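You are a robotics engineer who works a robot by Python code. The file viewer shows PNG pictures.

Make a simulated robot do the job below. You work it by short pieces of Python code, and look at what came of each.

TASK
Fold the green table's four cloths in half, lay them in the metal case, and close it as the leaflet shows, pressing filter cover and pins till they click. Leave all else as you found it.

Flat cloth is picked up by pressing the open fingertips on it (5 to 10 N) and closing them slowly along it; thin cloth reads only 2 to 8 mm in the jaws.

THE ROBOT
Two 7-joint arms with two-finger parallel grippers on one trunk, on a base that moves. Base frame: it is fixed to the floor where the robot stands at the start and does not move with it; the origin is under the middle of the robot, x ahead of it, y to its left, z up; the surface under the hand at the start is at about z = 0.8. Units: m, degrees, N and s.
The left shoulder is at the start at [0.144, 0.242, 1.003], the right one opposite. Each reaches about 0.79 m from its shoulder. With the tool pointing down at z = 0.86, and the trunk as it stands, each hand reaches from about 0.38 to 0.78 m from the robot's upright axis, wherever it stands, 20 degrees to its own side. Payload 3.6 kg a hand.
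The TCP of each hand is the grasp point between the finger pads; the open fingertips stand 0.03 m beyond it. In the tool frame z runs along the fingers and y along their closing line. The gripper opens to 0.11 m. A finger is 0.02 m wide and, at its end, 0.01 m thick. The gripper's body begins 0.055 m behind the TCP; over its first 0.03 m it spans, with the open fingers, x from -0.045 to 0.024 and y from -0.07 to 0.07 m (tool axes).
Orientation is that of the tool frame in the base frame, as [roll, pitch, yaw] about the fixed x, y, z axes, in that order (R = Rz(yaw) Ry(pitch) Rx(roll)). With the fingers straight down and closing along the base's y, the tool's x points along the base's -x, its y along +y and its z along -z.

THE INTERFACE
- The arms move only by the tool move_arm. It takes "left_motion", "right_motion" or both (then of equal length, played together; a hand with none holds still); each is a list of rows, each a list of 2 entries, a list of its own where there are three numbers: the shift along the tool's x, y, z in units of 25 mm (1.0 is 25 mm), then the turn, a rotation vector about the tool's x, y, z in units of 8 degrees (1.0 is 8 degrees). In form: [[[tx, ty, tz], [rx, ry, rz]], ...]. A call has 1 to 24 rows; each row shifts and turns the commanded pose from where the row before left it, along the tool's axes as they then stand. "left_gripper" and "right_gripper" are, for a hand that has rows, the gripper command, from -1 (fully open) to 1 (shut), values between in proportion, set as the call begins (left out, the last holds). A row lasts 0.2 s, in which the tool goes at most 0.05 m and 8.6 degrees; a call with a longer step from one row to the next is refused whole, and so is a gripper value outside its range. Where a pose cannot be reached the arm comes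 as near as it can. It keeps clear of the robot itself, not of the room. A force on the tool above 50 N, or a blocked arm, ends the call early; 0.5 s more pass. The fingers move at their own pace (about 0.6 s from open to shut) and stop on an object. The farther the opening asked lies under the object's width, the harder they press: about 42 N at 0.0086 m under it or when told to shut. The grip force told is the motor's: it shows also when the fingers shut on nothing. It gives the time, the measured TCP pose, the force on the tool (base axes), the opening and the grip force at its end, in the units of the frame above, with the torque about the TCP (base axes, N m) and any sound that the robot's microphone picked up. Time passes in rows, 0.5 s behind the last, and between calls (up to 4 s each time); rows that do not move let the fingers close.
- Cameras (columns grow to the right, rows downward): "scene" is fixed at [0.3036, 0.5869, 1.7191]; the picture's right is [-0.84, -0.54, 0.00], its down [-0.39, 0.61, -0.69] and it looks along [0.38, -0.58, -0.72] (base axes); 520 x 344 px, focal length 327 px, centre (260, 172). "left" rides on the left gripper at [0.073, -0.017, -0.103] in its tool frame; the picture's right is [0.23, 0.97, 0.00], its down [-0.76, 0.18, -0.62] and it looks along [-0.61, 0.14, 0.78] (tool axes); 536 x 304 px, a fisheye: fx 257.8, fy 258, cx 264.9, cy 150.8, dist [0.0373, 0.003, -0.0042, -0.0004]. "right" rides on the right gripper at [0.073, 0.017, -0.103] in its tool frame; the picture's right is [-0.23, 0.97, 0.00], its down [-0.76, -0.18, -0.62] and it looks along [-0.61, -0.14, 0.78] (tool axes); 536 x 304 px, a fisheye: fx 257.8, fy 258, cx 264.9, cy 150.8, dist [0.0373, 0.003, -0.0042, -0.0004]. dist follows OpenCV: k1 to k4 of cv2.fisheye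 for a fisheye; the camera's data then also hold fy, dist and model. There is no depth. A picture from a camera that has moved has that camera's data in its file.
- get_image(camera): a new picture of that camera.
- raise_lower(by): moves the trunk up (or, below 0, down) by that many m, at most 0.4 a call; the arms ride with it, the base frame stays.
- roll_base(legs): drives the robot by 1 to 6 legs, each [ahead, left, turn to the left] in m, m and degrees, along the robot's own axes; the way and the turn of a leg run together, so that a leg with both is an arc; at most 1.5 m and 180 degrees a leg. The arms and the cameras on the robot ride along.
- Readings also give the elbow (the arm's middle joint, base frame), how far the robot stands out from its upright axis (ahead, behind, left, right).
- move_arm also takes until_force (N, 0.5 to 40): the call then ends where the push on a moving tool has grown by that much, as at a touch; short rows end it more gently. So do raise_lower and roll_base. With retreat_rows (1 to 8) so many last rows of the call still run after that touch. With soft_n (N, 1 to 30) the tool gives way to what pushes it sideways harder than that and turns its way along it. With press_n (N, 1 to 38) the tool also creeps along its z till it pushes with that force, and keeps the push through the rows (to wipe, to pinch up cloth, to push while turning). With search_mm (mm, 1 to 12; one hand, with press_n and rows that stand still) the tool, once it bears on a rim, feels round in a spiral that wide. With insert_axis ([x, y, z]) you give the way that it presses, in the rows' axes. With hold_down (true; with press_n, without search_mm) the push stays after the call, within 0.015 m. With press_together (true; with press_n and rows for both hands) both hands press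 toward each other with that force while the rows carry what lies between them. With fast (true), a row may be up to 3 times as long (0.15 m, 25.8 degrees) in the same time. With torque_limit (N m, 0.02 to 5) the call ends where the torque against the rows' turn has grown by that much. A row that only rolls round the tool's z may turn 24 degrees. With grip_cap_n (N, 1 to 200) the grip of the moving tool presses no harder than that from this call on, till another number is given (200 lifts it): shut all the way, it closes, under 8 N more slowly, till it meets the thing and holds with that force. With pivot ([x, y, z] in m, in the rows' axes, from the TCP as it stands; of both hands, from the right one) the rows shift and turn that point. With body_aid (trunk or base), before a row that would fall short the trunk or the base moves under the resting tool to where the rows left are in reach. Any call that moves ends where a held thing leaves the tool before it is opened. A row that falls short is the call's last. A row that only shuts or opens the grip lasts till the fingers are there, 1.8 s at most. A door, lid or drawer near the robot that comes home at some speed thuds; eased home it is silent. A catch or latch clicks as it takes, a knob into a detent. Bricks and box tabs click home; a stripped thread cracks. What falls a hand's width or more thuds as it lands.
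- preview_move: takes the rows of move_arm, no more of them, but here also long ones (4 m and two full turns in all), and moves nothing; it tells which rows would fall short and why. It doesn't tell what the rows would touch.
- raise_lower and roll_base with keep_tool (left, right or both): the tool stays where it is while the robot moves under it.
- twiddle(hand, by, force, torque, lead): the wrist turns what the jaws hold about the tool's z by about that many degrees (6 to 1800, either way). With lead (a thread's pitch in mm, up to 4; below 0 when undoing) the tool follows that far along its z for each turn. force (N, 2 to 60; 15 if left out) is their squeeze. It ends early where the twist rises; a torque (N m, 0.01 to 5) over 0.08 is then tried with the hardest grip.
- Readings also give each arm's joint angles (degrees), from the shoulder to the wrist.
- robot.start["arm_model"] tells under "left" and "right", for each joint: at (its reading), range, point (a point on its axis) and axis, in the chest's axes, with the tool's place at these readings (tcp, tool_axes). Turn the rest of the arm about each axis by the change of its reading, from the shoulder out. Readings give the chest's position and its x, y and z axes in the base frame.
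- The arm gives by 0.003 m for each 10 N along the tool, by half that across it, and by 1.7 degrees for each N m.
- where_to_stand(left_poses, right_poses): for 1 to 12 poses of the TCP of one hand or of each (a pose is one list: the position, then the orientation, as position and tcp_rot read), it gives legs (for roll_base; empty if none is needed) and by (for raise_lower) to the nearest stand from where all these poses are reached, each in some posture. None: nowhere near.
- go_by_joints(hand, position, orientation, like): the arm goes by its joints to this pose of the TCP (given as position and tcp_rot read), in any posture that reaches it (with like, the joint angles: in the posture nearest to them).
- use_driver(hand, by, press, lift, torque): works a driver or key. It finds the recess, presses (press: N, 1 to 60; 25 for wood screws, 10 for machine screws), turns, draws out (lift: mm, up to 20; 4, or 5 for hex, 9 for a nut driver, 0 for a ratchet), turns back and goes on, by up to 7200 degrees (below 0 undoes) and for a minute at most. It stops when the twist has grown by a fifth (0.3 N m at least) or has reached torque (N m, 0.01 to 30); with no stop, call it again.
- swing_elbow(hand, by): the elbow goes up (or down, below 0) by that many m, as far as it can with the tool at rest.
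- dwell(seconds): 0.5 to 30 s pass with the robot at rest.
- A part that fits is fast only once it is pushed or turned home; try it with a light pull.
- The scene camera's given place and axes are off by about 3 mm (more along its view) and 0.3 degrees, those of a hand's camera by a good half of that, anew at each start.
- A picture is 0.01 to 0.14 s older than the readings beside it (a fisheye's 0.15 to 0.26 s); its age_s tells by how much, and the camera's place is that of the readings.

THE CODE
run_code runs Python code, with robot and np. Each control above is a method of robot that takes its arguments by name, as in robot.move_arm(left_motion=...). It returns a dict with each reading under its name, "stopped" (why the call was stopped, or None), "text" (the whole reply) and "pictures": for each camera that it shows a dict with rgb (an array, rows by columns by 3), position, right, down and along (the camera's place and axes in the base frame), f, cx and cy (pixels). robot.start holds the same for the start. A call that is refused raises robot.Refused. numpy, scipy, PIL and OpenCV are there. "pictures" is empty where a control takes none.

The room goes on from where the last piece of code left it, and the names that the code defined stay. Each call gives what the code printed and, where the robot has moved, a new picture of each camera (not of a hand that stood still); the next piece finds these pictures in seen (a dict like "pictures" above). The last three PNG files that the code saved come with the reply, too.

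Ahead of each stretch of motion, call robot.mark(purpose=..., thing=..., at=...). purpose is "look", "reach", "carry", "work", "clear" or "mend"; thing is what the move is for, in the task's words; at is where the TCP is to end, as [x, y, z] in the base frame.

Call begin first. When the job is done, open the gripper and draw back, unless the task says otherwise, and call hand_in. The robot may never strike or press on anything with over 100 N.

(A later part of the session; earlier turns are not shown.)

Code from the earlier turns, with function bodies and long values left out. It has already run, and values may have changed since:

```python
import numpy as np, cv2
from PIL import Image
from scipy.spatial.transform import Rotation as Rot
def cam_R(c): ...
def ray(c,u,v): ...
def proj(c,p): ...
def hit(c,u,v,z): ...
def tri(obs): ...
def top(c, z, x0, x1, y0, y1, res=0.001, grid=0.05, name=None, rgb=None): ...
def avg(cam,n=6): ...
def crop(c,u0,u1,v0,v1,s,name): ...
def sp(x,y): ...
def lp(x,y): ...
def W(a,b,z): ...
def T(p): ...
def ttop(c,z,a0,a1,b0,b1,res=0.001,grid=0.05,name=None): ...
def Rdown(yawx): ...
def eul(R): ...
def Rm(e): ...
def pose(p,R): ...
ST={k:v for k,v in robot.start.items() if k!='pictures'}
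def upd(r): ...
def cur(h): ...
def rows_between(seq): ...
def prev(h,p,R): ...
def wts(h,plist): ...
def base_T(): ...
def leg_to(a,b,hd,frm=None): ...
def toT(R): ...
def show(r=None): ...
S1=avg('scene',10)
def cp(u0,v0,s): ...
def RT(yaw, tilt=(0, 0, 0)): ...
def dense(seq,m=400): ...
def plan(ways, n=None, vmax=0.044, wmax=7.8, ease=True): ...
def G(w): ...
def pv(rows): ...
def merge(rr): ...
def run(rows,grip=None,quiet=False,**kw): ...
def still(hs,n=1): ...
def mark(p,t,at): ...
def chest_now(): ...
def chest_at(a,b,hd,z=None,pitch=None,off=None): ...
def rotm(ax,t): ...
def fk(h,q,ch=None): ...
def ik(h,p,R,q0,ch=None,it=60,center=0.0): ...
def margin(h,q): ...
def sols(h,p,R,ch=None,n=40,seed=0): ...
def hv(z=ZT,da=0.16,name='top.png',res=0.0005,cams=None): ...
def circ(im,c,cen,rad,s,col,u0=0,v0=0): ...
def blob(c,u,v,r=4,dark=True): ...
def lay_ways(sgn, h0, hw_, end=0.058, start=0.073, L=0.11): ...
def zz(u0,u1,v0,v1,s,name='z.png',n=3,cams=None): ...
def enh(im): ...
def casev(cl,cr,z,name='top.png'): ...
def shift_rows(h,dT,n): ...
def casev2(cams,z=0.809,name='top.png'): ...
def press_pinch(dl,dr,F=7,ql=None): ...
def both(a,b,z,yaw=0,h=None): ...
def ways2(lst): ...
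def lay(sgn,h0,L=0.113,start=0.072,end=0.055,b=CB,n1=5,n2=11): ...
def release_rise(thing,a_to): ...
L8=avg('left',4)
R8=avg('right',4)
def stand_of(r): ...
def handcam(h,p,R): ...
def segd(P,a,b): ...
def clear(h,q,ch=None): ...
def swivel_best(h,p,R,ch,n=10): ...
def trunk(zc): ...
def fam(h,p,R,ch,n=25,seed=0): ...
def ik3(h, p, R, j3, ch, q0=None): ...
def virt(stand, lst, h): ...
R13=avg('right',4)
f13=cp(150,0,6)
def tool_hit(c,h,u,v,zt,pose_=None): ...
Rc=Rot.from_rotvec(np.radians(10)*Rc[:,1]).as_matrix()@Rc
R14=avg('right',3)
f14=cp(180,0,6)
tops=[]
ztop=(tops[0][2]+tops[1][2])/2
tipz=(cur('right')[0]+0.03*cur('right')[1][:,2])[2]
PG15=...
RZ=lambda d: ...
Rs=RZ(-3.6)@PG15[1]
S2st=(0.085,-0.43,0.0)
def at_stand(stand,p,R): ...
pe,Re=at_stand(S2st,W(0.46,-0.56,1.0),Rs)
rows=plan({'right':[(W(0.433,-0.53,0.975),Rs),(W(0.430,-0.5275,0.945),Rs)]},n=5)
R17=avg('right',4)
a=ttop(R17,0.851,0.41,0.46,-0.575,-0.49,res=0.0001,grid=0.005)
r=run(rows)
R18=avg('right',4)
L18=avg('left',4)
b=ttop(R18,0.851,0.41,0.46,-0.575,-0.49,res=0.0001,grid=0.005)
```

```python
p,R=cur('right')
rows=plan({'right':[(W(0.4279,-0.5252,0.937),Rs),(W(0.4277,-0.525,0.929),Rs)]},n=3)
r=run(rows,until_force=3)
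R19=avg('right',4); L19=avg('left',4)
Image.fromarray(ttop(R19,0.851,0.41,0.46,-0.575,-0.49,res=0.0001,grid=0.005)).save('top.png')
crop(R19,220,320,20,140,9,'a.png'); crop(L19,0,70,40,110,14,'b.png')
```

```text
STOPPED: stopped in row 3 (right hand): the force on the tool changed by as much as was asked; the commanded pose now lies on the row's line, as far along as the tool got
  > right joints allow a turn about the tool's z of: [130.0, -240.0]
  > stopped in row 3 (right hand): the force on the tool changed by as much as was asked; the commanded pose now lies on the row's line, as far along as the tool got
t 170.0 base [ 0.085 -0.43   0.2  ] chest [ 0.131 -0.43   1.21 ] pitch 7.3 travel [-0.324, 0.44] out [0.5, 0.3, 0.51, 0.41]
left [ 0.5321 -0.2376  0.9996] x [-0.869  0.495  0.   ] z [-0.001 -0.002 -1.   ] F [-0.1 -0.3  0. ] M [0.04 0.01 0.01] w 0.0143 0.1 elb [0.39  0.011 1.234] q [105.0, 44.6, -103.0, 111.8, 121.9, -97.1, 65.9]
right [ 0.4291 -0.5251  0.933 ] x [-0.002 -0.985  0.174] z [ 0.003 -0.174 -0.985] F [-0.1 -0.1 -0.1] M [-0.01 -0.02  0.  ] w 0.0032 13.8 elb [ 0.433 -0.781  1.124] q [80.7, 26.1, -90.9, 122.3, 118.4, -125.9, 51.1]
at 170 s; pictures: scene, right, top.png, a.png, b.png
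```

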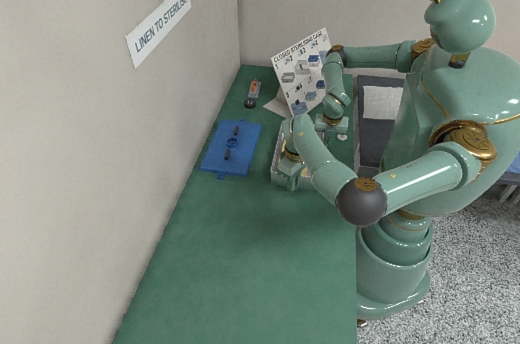

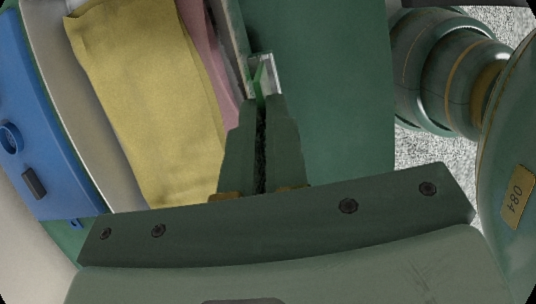

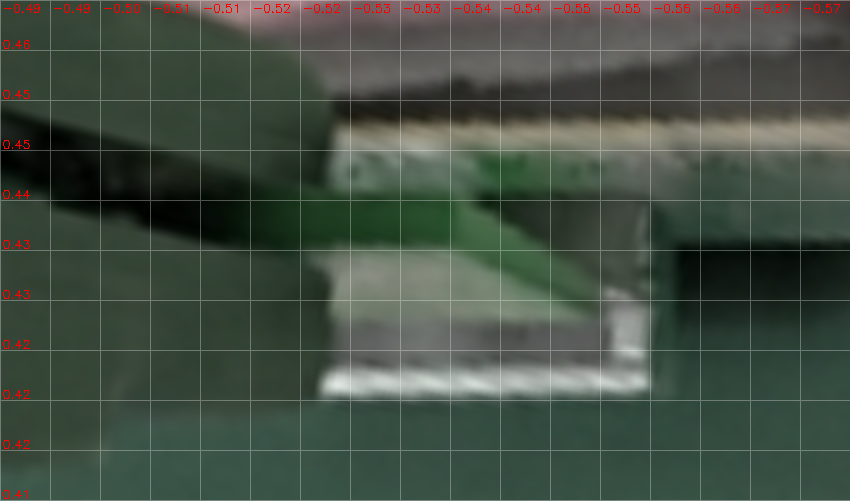

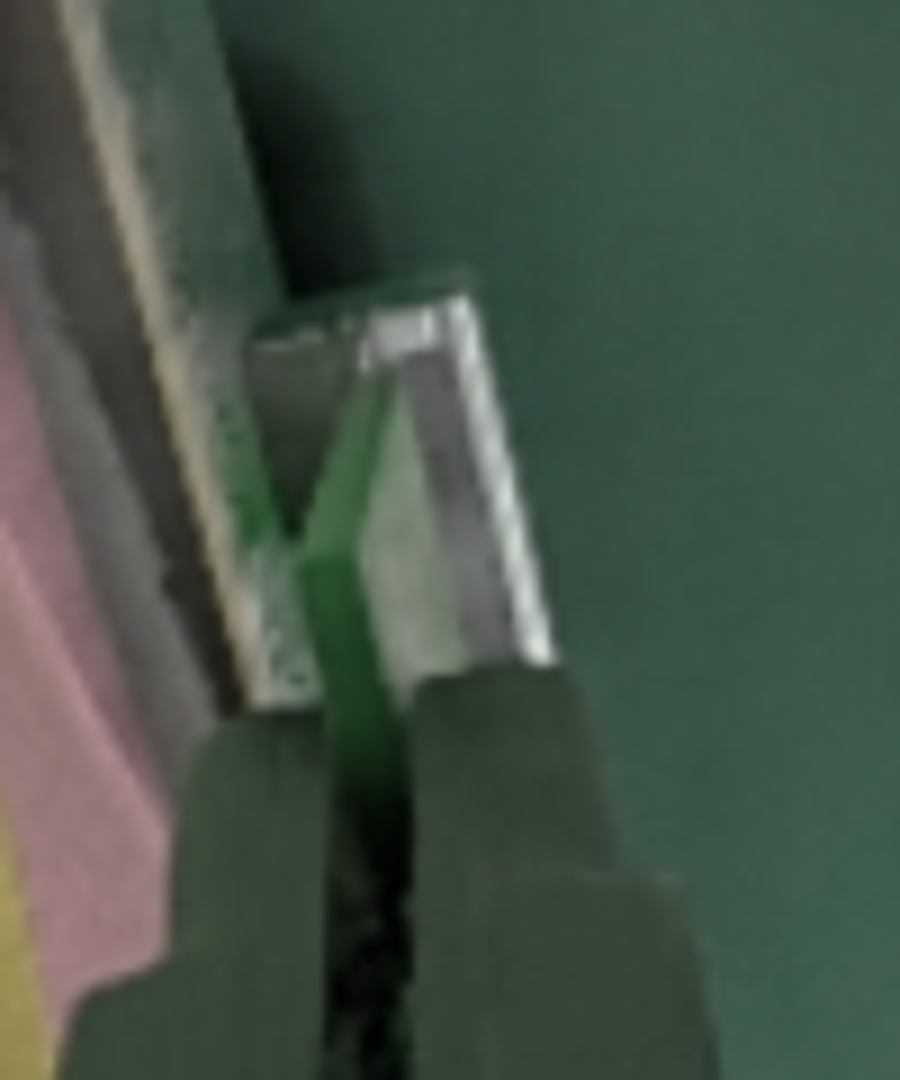

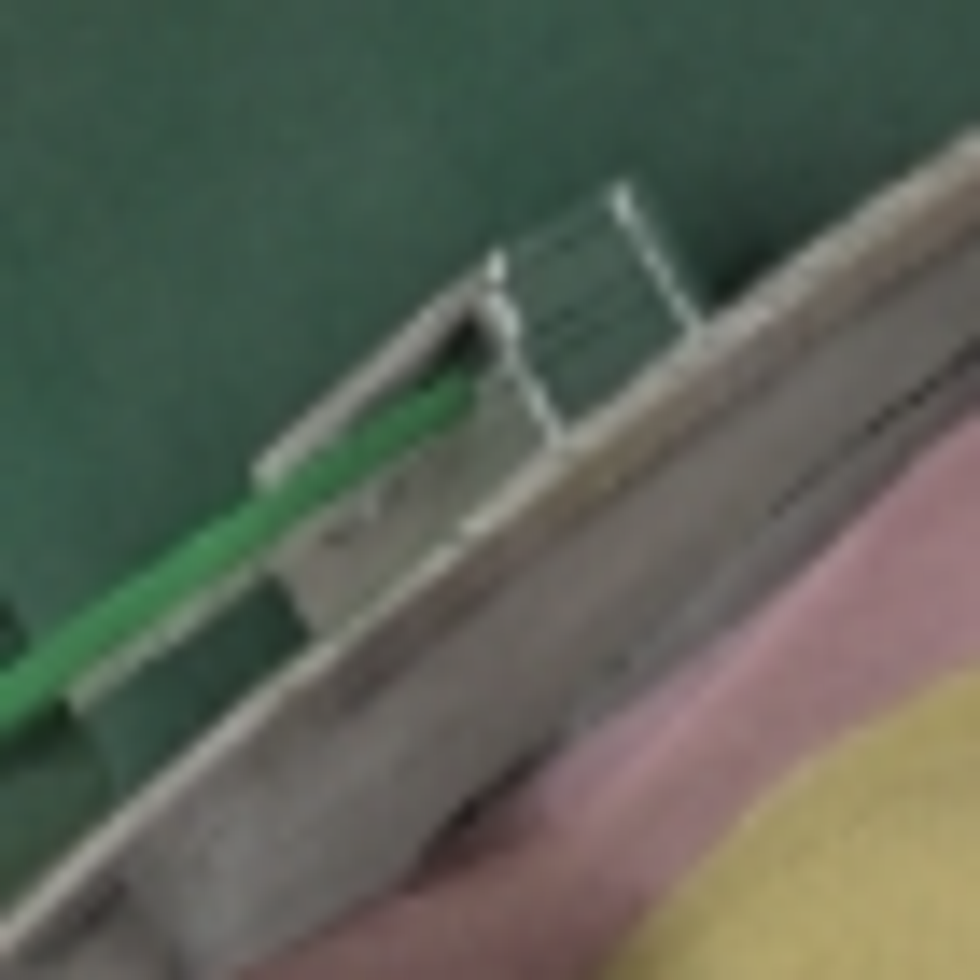

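```python
r=run({'right':shift_rows('right',[-0.0028,0,0.0008],2)},quiet=True)
print(T(cur('right')[0]))
r=run({'right':shift_rows('right',[0,0,-0.04],8)},until_force=3)
R19=avg('right',3); L19=avg('left',3)
crop(R19,200,340,20,160,7,'a.png'); crop(L19,0,70,40,110,14,'b.png')
```

```text
[ 0.42611639 -0.52466304  0.9332    ]
STOPPED: stopped in row 6 (right hand): the force on the tool changed by as much as was asked; the commanded pose now lies on the row's line, as far along as the tool got
  > right joints allow a turn about the tool's z of: [130.0, -240.0]
  > stopped in row 6 (right hand): the force on the tool changed by as much as was asked; the commanded pose now lies on the row's line, as far along as the tool got
t 172.9 base [ 0.085 -0.43   0.2  ] chest [ 0.131 -0.43   1.21 ] pitch 7.3 travel [-0.324, 0.44] out [0.5, 0.3, 0.51, 0.41]
left [ 0.532  -0.2376  0.9996] x [-0.869  0.495  0.   ] z [-0.001 -0.002 -1.   ] F [ 0.1 -0.3 -0.1] M [0.03 0.03 0.  ] w 0.0143 0.2 elb [0.39  0.011 1.234] q [105.0, 44.6, -103.0, 111.8, 121.9, -97.1, 65.9]
right [ 0.4264 -0.5251  0.9103] x [-0.    -0.984  0.177] z [-0.002 -0.177 -0.984] F [ 0.4 -0.5  1.6] M [ 0.02 -0.03 -0.01] w 0.0032 13.5 elb [ 0.428 -0.78   1.108] q [77.6, 25.7, -92.2, 121.0, 114.1, -124.8, 49.6]
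at 173 s; pictures: scene, right, a.png, b.png
```

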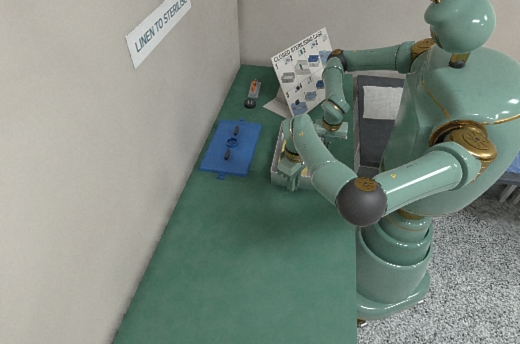

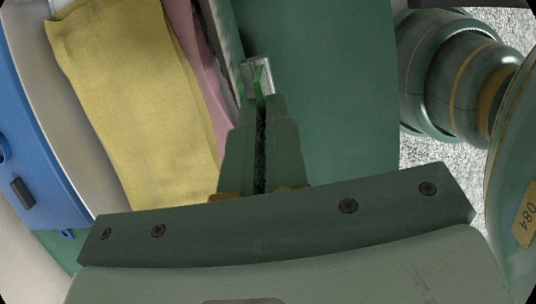

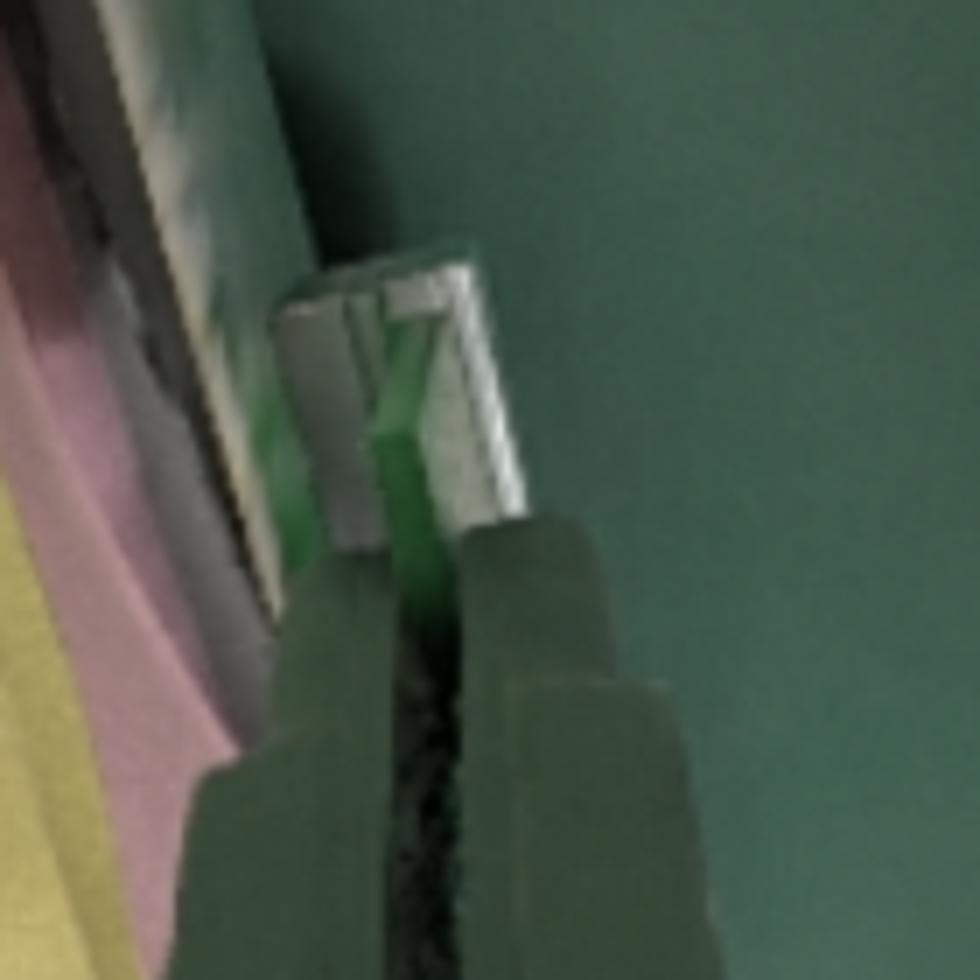

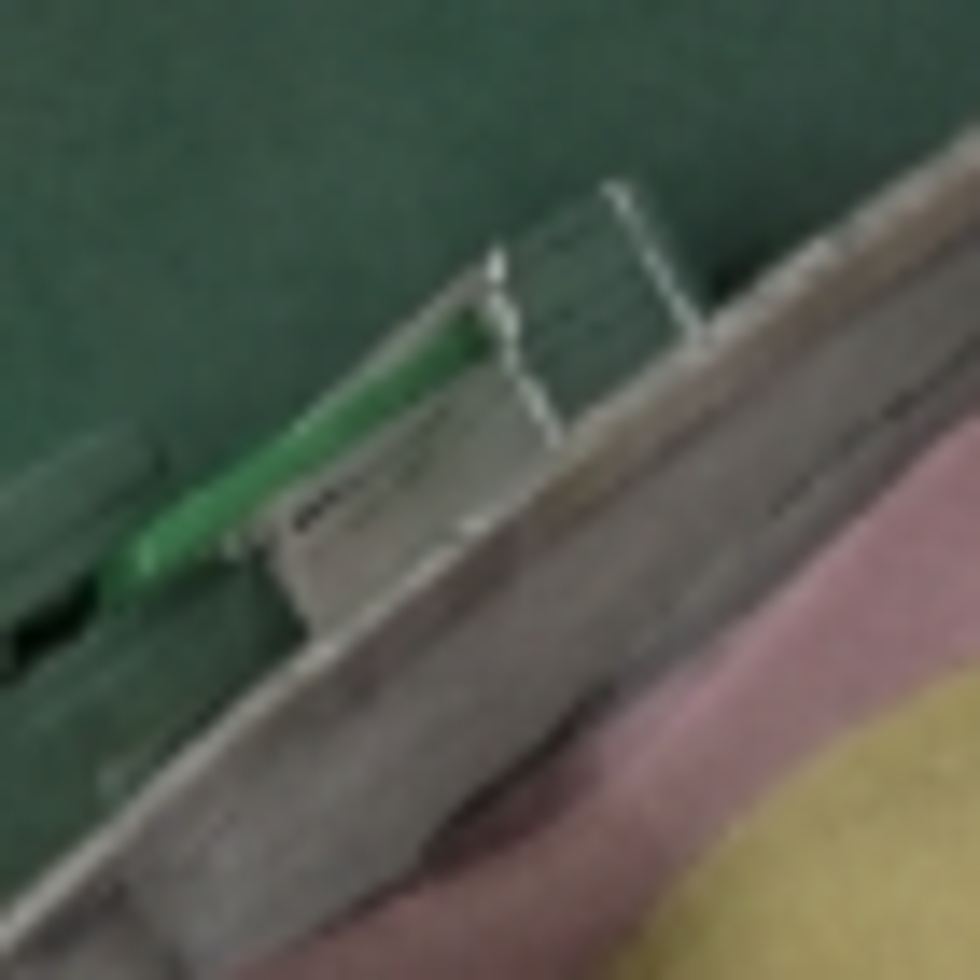

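```python
f=cp(0,40,14)
ptop=hit(L19,*f(495,262),0.851); d=ray(L19,*f(620,190)); o=L19['position']; t=np.linalg.norm((ptop-o)[:2])/np.linalg.norm(d[:2]); print('slot block bottom z',(o+t*d)[2])
Image.fromarray(np.vstack([ttop(c,0.837,0.69,0.92,-0.76,-0.35,res=0.0004,grid=0.02) for c in (R8,L8)])).save('top.png')
S3st=(0.14,-0.455,-33)
for yaw in(180,90):
    path=[(W(0.62,-0.537,1.0),RT(120)),(W(0.807,-0.553,0.92),RT(yaw)),(W(0.807,-0.553,0.853),RT(yaw)),(W(0.807,-0.553,0.95),RT(yaw)),(W(0.533,-0.533,0.96),RT(yaw)),(W(0.533,-0.533,0.91),RT(yaw))]
    print(yaw,pv(plan({'left':virt(S3st,path,'left')},vmax=0.049,wmax=8.5)))
path=[(W(0.36,-0.71,0.97),RT(-123)),(W(0.355,-0.705,0.84),RT(-123)),(W(0.355,-0.705,0.97),RT(-123)),(W(0.533,-0.533,0.97),RT(-123)),(W(0.533,-0.533,0.915),RT(-123))]
print(pv(plan({'right':virt(S3st,path,'right')})))
```

```text
slot block bottom z 0.8328151325840071
180 (28, 'every row is in reach')
90 (24, 'every row is in reach')
(23, 'right hand would fall short: row 20, 22, 23 (row 20: the arm would meet the other arm; short by 0.014 m and 0.0 degrees; the last pose is in reach with the trunk moved by -0.05 m; with body_aid the robot looks for a place from which the rows are in reach)')
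at 173 s; pictures: scene, top.png
```

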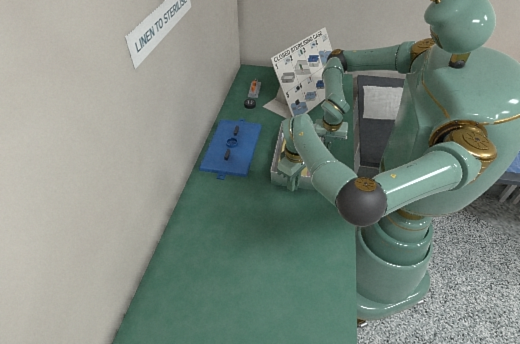

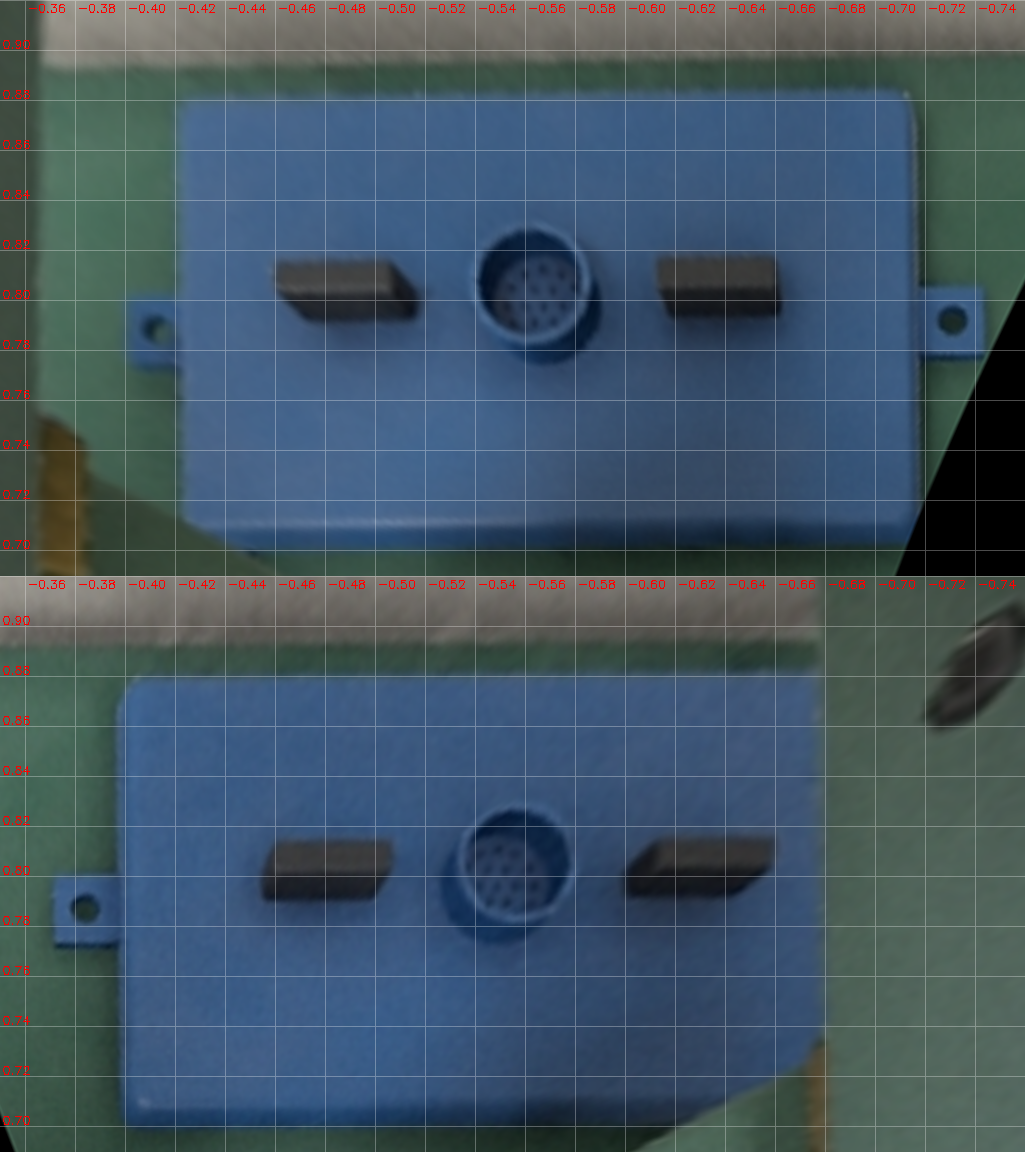

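```python
p,R=cur('right')
mark('clear','green card',W(0.43,-0.53,0.96))
r=run(still(['right'],1),grip={'right':G(0.018)},quiet=True)
r=run(plan({'right':[(p+[0,0,0.025],R),(W(0.425,-0.528,0.965),RT(-90,(-4,0,0)))]},n=4),quiet=True)
L20=avg('left',3); R20=avg('right',3); crop(R20,200,340,0,160,7,'a.png')
mark('reach','lid',W(0.811,-0.56,0.85))
r=upd(robot.roll_base(legs=[leg_to(*S3st)])); show(r)
```

```text
t 176.8 base [  0.139  -0.455 -33.2  ] chest [ 0.178 -0.482  1.21 ] pitch 7.3 travel [-0.324, 0.44] out [0.5, 0.31, 0.51, 0.44]
left [ 0.6189 -0.5423  0.9994] x [-0.449  0.893  0.   ] z [-0.002 -0.001 -1.   ] F [ 0.  -0.4  0. ] M [0.06 0.02 0.01] w 0.0143 0.0 elb [ 0.637 -0.257  1.234] q [105.0, 44.6, -103.0, 111.8, 121.9, -97.1, 65.9]
right [ 0.3684 -0.7255  0.9656] x [-0.552 -0.831  0.073] z [-0.038 -0.063 -0.997] F [ 0.2  0.  -0.1] M [ 0.    0.03 -0.01] w 0.0182 0.1 elb [ 0.219 -0.957  1.141] q [83.4, 30.3, -87.0, 127.4, 120.1, -121.7, 48.5]
at 177 s; pictures: scene, right, left, a.png
```

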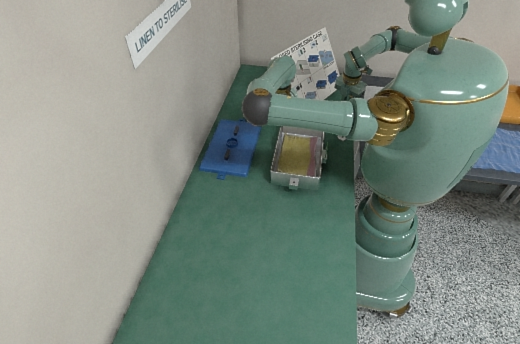

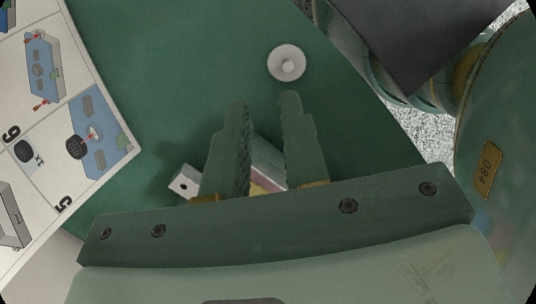

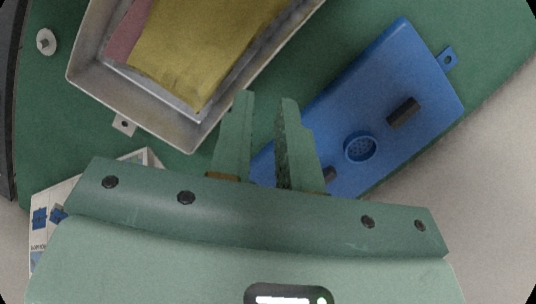

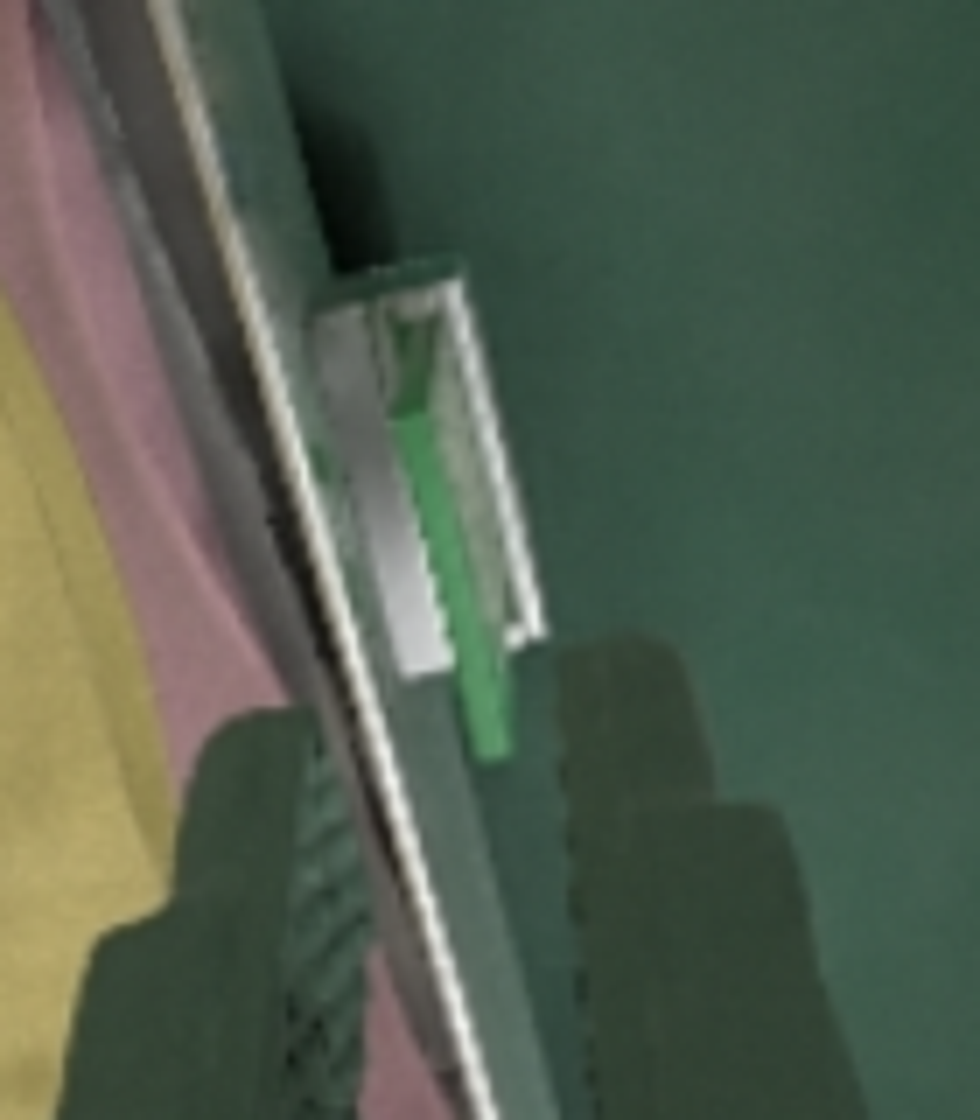

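```python
L21=avg('left',4); R21=avg('right',4)
RA=RT(180)
mark('look','metal case',W(0.56,-0.535,0.965))
rows=plan({'left':[(W(0.56,-0.535,0.965),RA)]}); print(pv(rows))
r=run(rows,grip={'left':G(0.068)})
L22=avg('left',6); crop(L22,0,536,0,200,3,'a.png')
Image.fromarray(ttop(L22,0.858,0.48,0.66,-0.74,-0.33,res=0.0003,grid=0.01)).save('top.png')
```

```text
(10, 'every row is in reach')
  > left joints allow a turn about the tool's z of: [340.0, -40.0]
t 179.2 base [  0.139  -0.455 -33.2  ] chest [ 0.178 -0.482  1.21 ] pitch 7.3 travel [-0.324, 0.44] out [0.44, 0.31, 0.5, 0.44]
left [ 0.5601 -0.535   0.9647] x [-1.    -0.007 -0.002] z [ 0.002  0.    -1.   ] F [-0.1 -0.4  0.1] M [0.07 0.01 0.01] w 0.0682 0.0 elb [ 0.638 -0.272  1.248] q [109.2, 41.3, -114.5, 122.3, 113.2, -84.7, 137.5]
right [ 0.3684 -0.7256  0.9656] x [-0.552 -0.831  0.073] z [-0.038 -0.063 -0.997] F [-0.1 -0.3 -0.2] M [ 0.03 -0.   -0.01] w 0.0182 0.2 elb [ 0.219 -0.957  1.141] q [83.4, 30.3, -87.0, 127.4, 120.1, -121.7, 48.5]
at 179 s; pictures: scene, left, a.png, top.png
```

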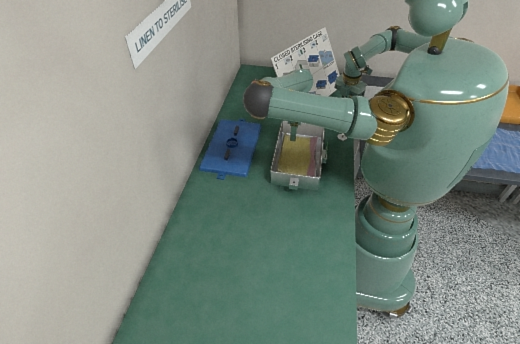

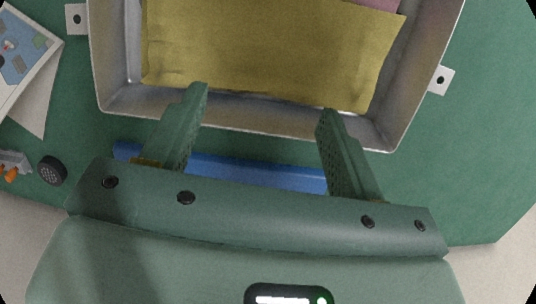

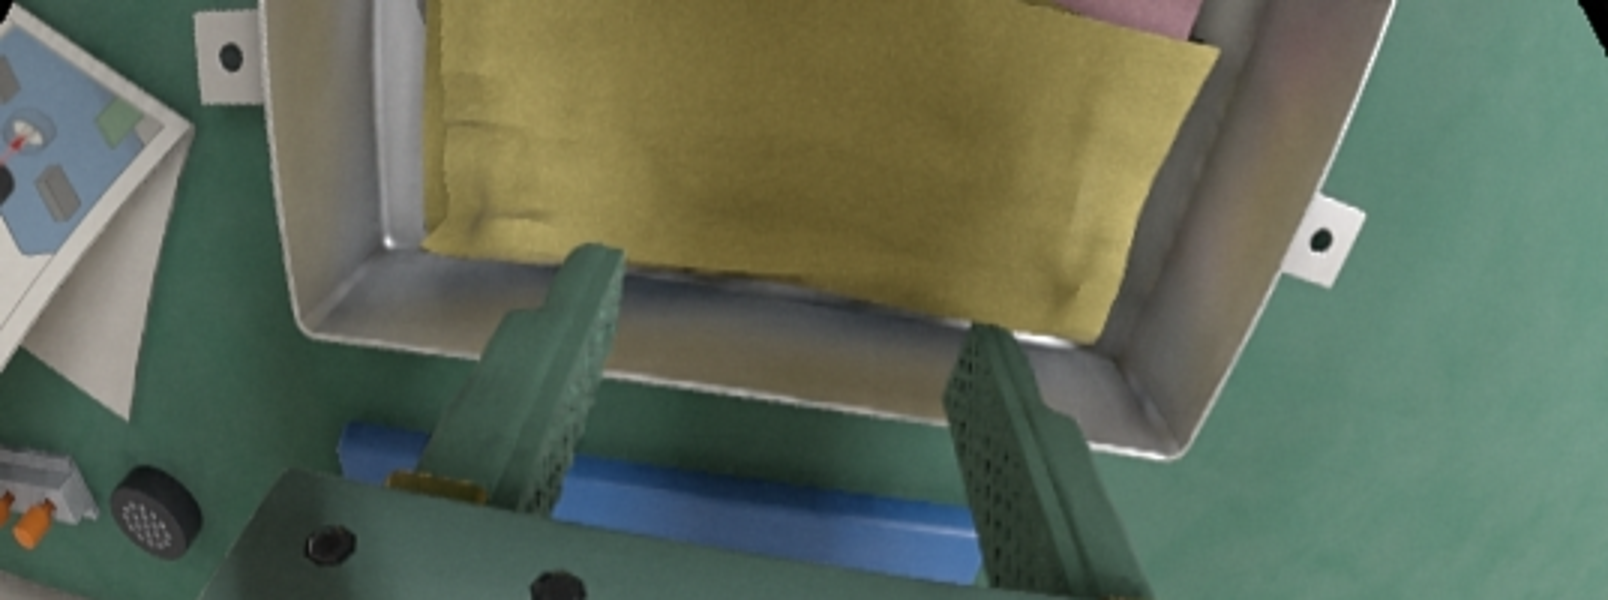

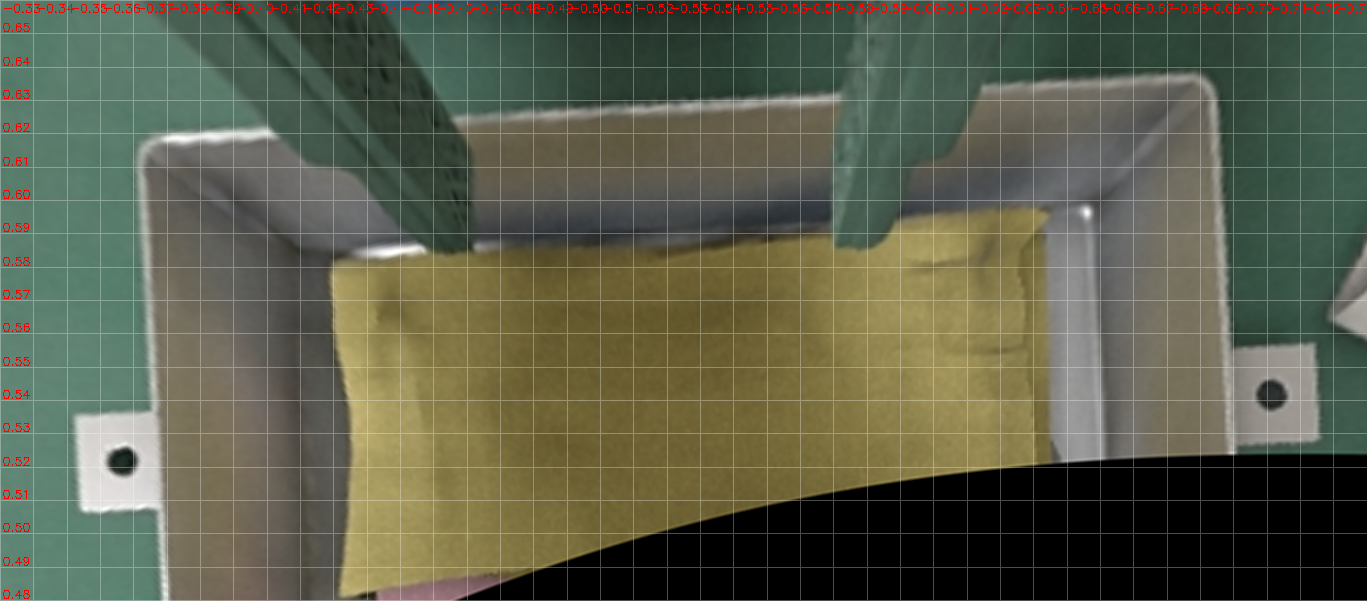

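```python
S22=avg('scene',6)
ims=[ttop(c,0.858,0.40,0.66,-0.80,-0.33,res=0.0006,grid=0.02) for c in (L21,R21,S22,S1,L22,L20)]
Image.fromarray(np.vstack([np.hstack(ims[:2]),np.hstack(ims[2:4]),np.hstack(ims[4:])])).save('top.png')
for nm,c,uv in[('L22',L22,(64,41.5)),('L21',L21,(146,147)),('R21',R21,(141.5,150)),('S',S22,(294.3,121.3))]:
    print(nm,'leaflet corner',np.round(T(hit(c,*uv,0.803)),4))
print(ST['robot x, y, heading'],ST['left_tcp_rot'],L22['right'],L22['along'],L22['position'])
hc=handcam('left',*cur('left')); print(hc['right'],hc['along'],hc['position'])
```

```text
L22 leaflet corner [ 0.5852 -0.775   0.803 ]
L21 leaflet corner [ 0.575  -0.7814  0.803 ]
R21 leaflet corner [ 0.575  -0.7682  0.803 ]
S leaflet corner [ 0.5713 -0.7809  0.803 ]
[0.2998, -0.3698, -11.1] [180.0, 0.1, -157.5] [-0.5832  0.8123  0.0012] [ 0.5065  0.3647 -0.7813] [ 0.6584 -0.3289  1.0671]
[-5.84085368e-01  8.11680193e-01  6.98164412e-04] [ 0.50655115  0.36509861 -0.78114454] [ 0.65858511 -0.32954141  1.06711034]
at 179 s; pictures: top.png
```

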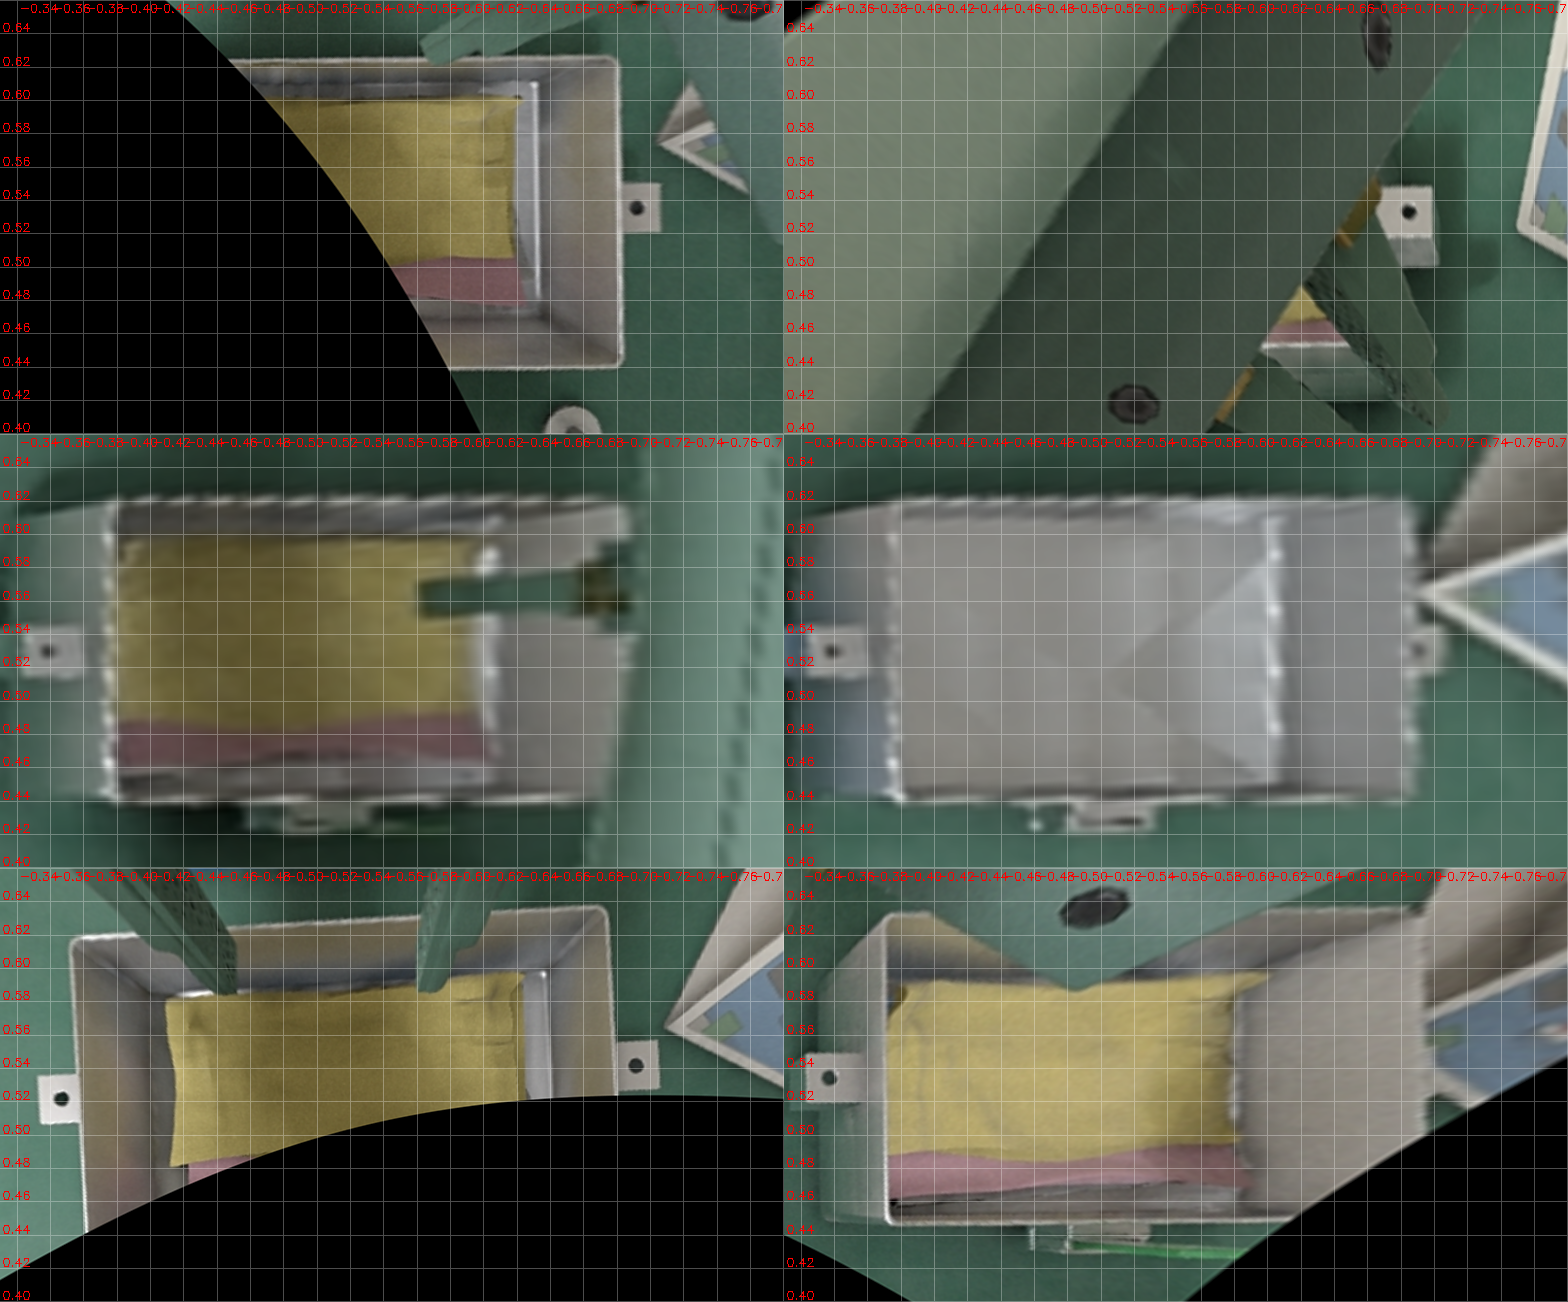

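```python
def lugs(c,guess,z=0.858,r=6):
    return [T(hit(c,*blob(c,*g,r),z)) for g in guess]
g=robot.get_image(camera='left'); c=g['pictures']['left']; print(c['age_s'],g.get('time'),np.round(lugs(c,[(440,80),(77,19)]),4))
r=upd(robot.dwell(seconds=0.5)); show(r)
g=robot.get_image(camera='left'); c=g['pictures']['left']; print(c['age_s'],g.get('time'))
Image.fromarray(ttop(c,0.858,0.48,0.66,-0.74,-0.33,res=0.0003,grid=0.01)).save('top.png')
```

```text
0.258 None [[ 0.5217 -0.3668  0.858 ]
 [ 0.5416 -0.7112  0.858 ]]
t 179.7 base [  0.139  -0.455 -33.2  ] chest [ 0.178 -0.482  1.21 ] pitch 7.3 travel [-0.324, 0.44] out [0.44, 0.31, 0.5, 0.44]
left [ 0.5602 -0.535   0.9649] x [-1.    -0.003 -0.002] z [ 0.002  0.    -1.   ] F [-0.1 -0.5  0. ] M [0.08 0.   0.  ] w 0.0682 0.1 elb [ 0.638 -0.272  1.248] q [109.2, 41.3, -114.4, 122.3, 113.3, -84.7, 137.4]
right [ 0.3684 -0.7256  0.9656] x [-0.552 -0.831  0.073] z [-0.038 -0.063 -0.997] F [ 0.1 -0.1 -0.2] M [ 0.01  0.01 -0.01] w 0.0182 0.2 elb [ 0.219 -0.957  1.141] q [83.4, 30.3, -87.0, 127.4, 120.1, -121.7, 48.5]
0.234 None
at 180 s; pictures: scene, top.png
```

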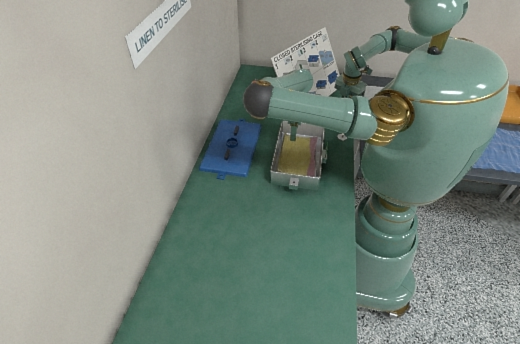

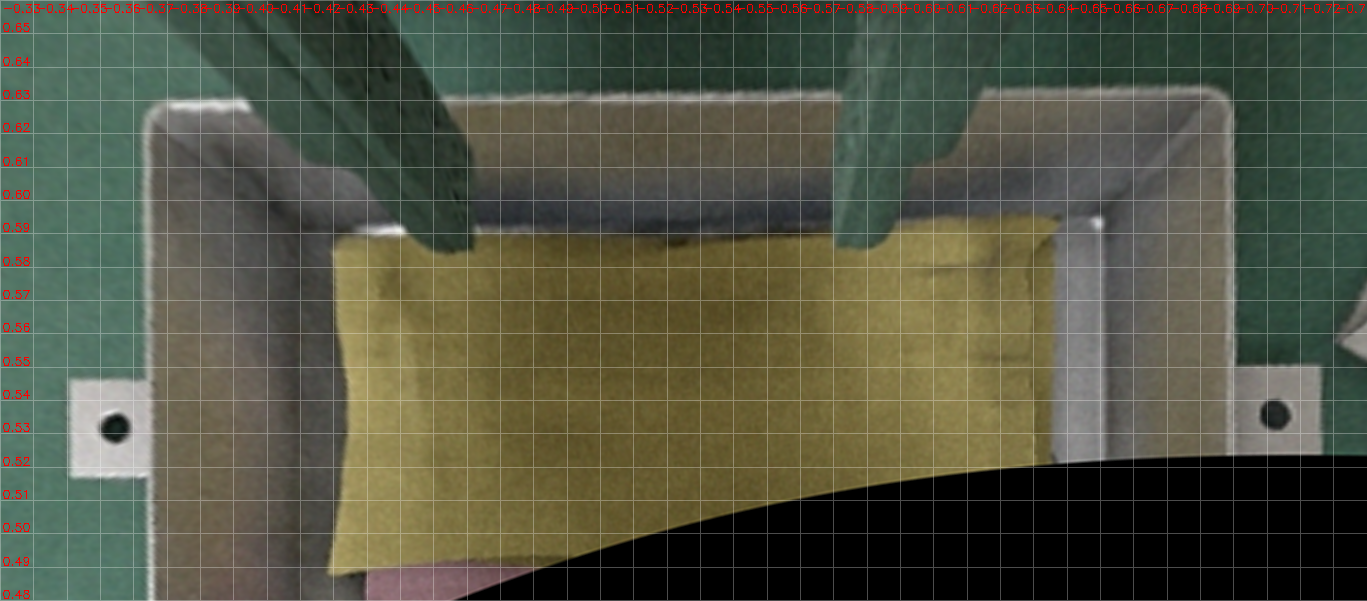

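```python
L22=avg('left',6); P22=cur('left')
def find(c,a,b,z,r=6): return blob(c,*proj(c,W(a,b,z)),r)
hL=find(L22,0.5315,-0.3645,0.858); hR=find(L22,0.5355,-0.7125,0.858)
for z in(0.856,0.858):
    A,B=T(hit(L22,*hL,z)),T(hit(L22,*hR,z)); print(z,np.round(A,4),np.round(B,4),np.round((A+B)/2,4),np.linalg.norm(A-B),np.degrees(np.arctan2(B[0]-A[0],A[1]-B[1])))
def settle(rows,n=1): return {h:v+[[[0,0,0],[0,0,0]]]*n for h,v in rows.items()}
mark('reach','lid',W(0.811,-0.562,0.85))
rows=settle(plan({'left':[(W(0.72,-0.553,0.945),RA),(W(0.80,-0.561,0.91),RT(180.5)),(W(0.811,-0.562,0.875),RT(180.5))]})); print(pv(rows))
r=run(rows)
L23=avg('left',5); crop(L23,0,536,0,200,3,'a.png')
Image.fromarray(np.vstack([ttop(L23,0.804,0.74,0.88,-0.77,-0.36,res=0.0003,grid=0.01),ttop(L23,0.831,0.74,0.88,-0.77,-0.36,res=0.0003,grid=0.01)])).save('top.png')
```

```text
0.856 [ 0.5321 -0.3627  0.856 ] [ 0.5361 -0.7136  0.856 ] [ 0.5341 -0.5382  0.856 ] 0.350907504227614 0.657875912714959
0.858 [ 0.5317 -0.3645  0.858 ] [ 0.5356 -0.7121  0.858 ] [ 0.5337 -0.5383  0.858 ] 0.3475860891379063 0.657875912714962
(10, 'every row is in reach')
  > left joints allow a turn about the tool's z of: [250.0, -100.0]
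t 182.0 base [  0.139  -0.455 -33.2  ] chest [ 0.178 -0.482  1.21 ] pitch 7.3 travel [-0.324, 0.44] out [0.68, 0.31, 0.42, 0.44]
left [ 0.81   -0.5627  0.8755] x [-1.    -0.003  0.   ] z [-0.  0. -1.] F [-0.1 -0.3  0.1] M [0.05 0.01 0.  ] w 0.0682 0.0 elb [ 0.629 -0.355  1.155] q [88.3, 26.2, -103.9, 48.0, 120.5, -84.6, 79.8]
right [ 0.3683 -0.7255  0.9657] x [-0.552 -0.831  0.073] z [-0.038 -0.063 -0.997] F [ 0.1 -0.3 -0.2] M [ 0.03  0.02 -0.01] w 0.0182 0.0 elb [ 0.219 -0.957  1.141] q [83.4, 30.3, -87.0, 127.4, 120.1, -121.7, 48.5]
at 182 s; pictures: scene, left, a.png, top.png
```

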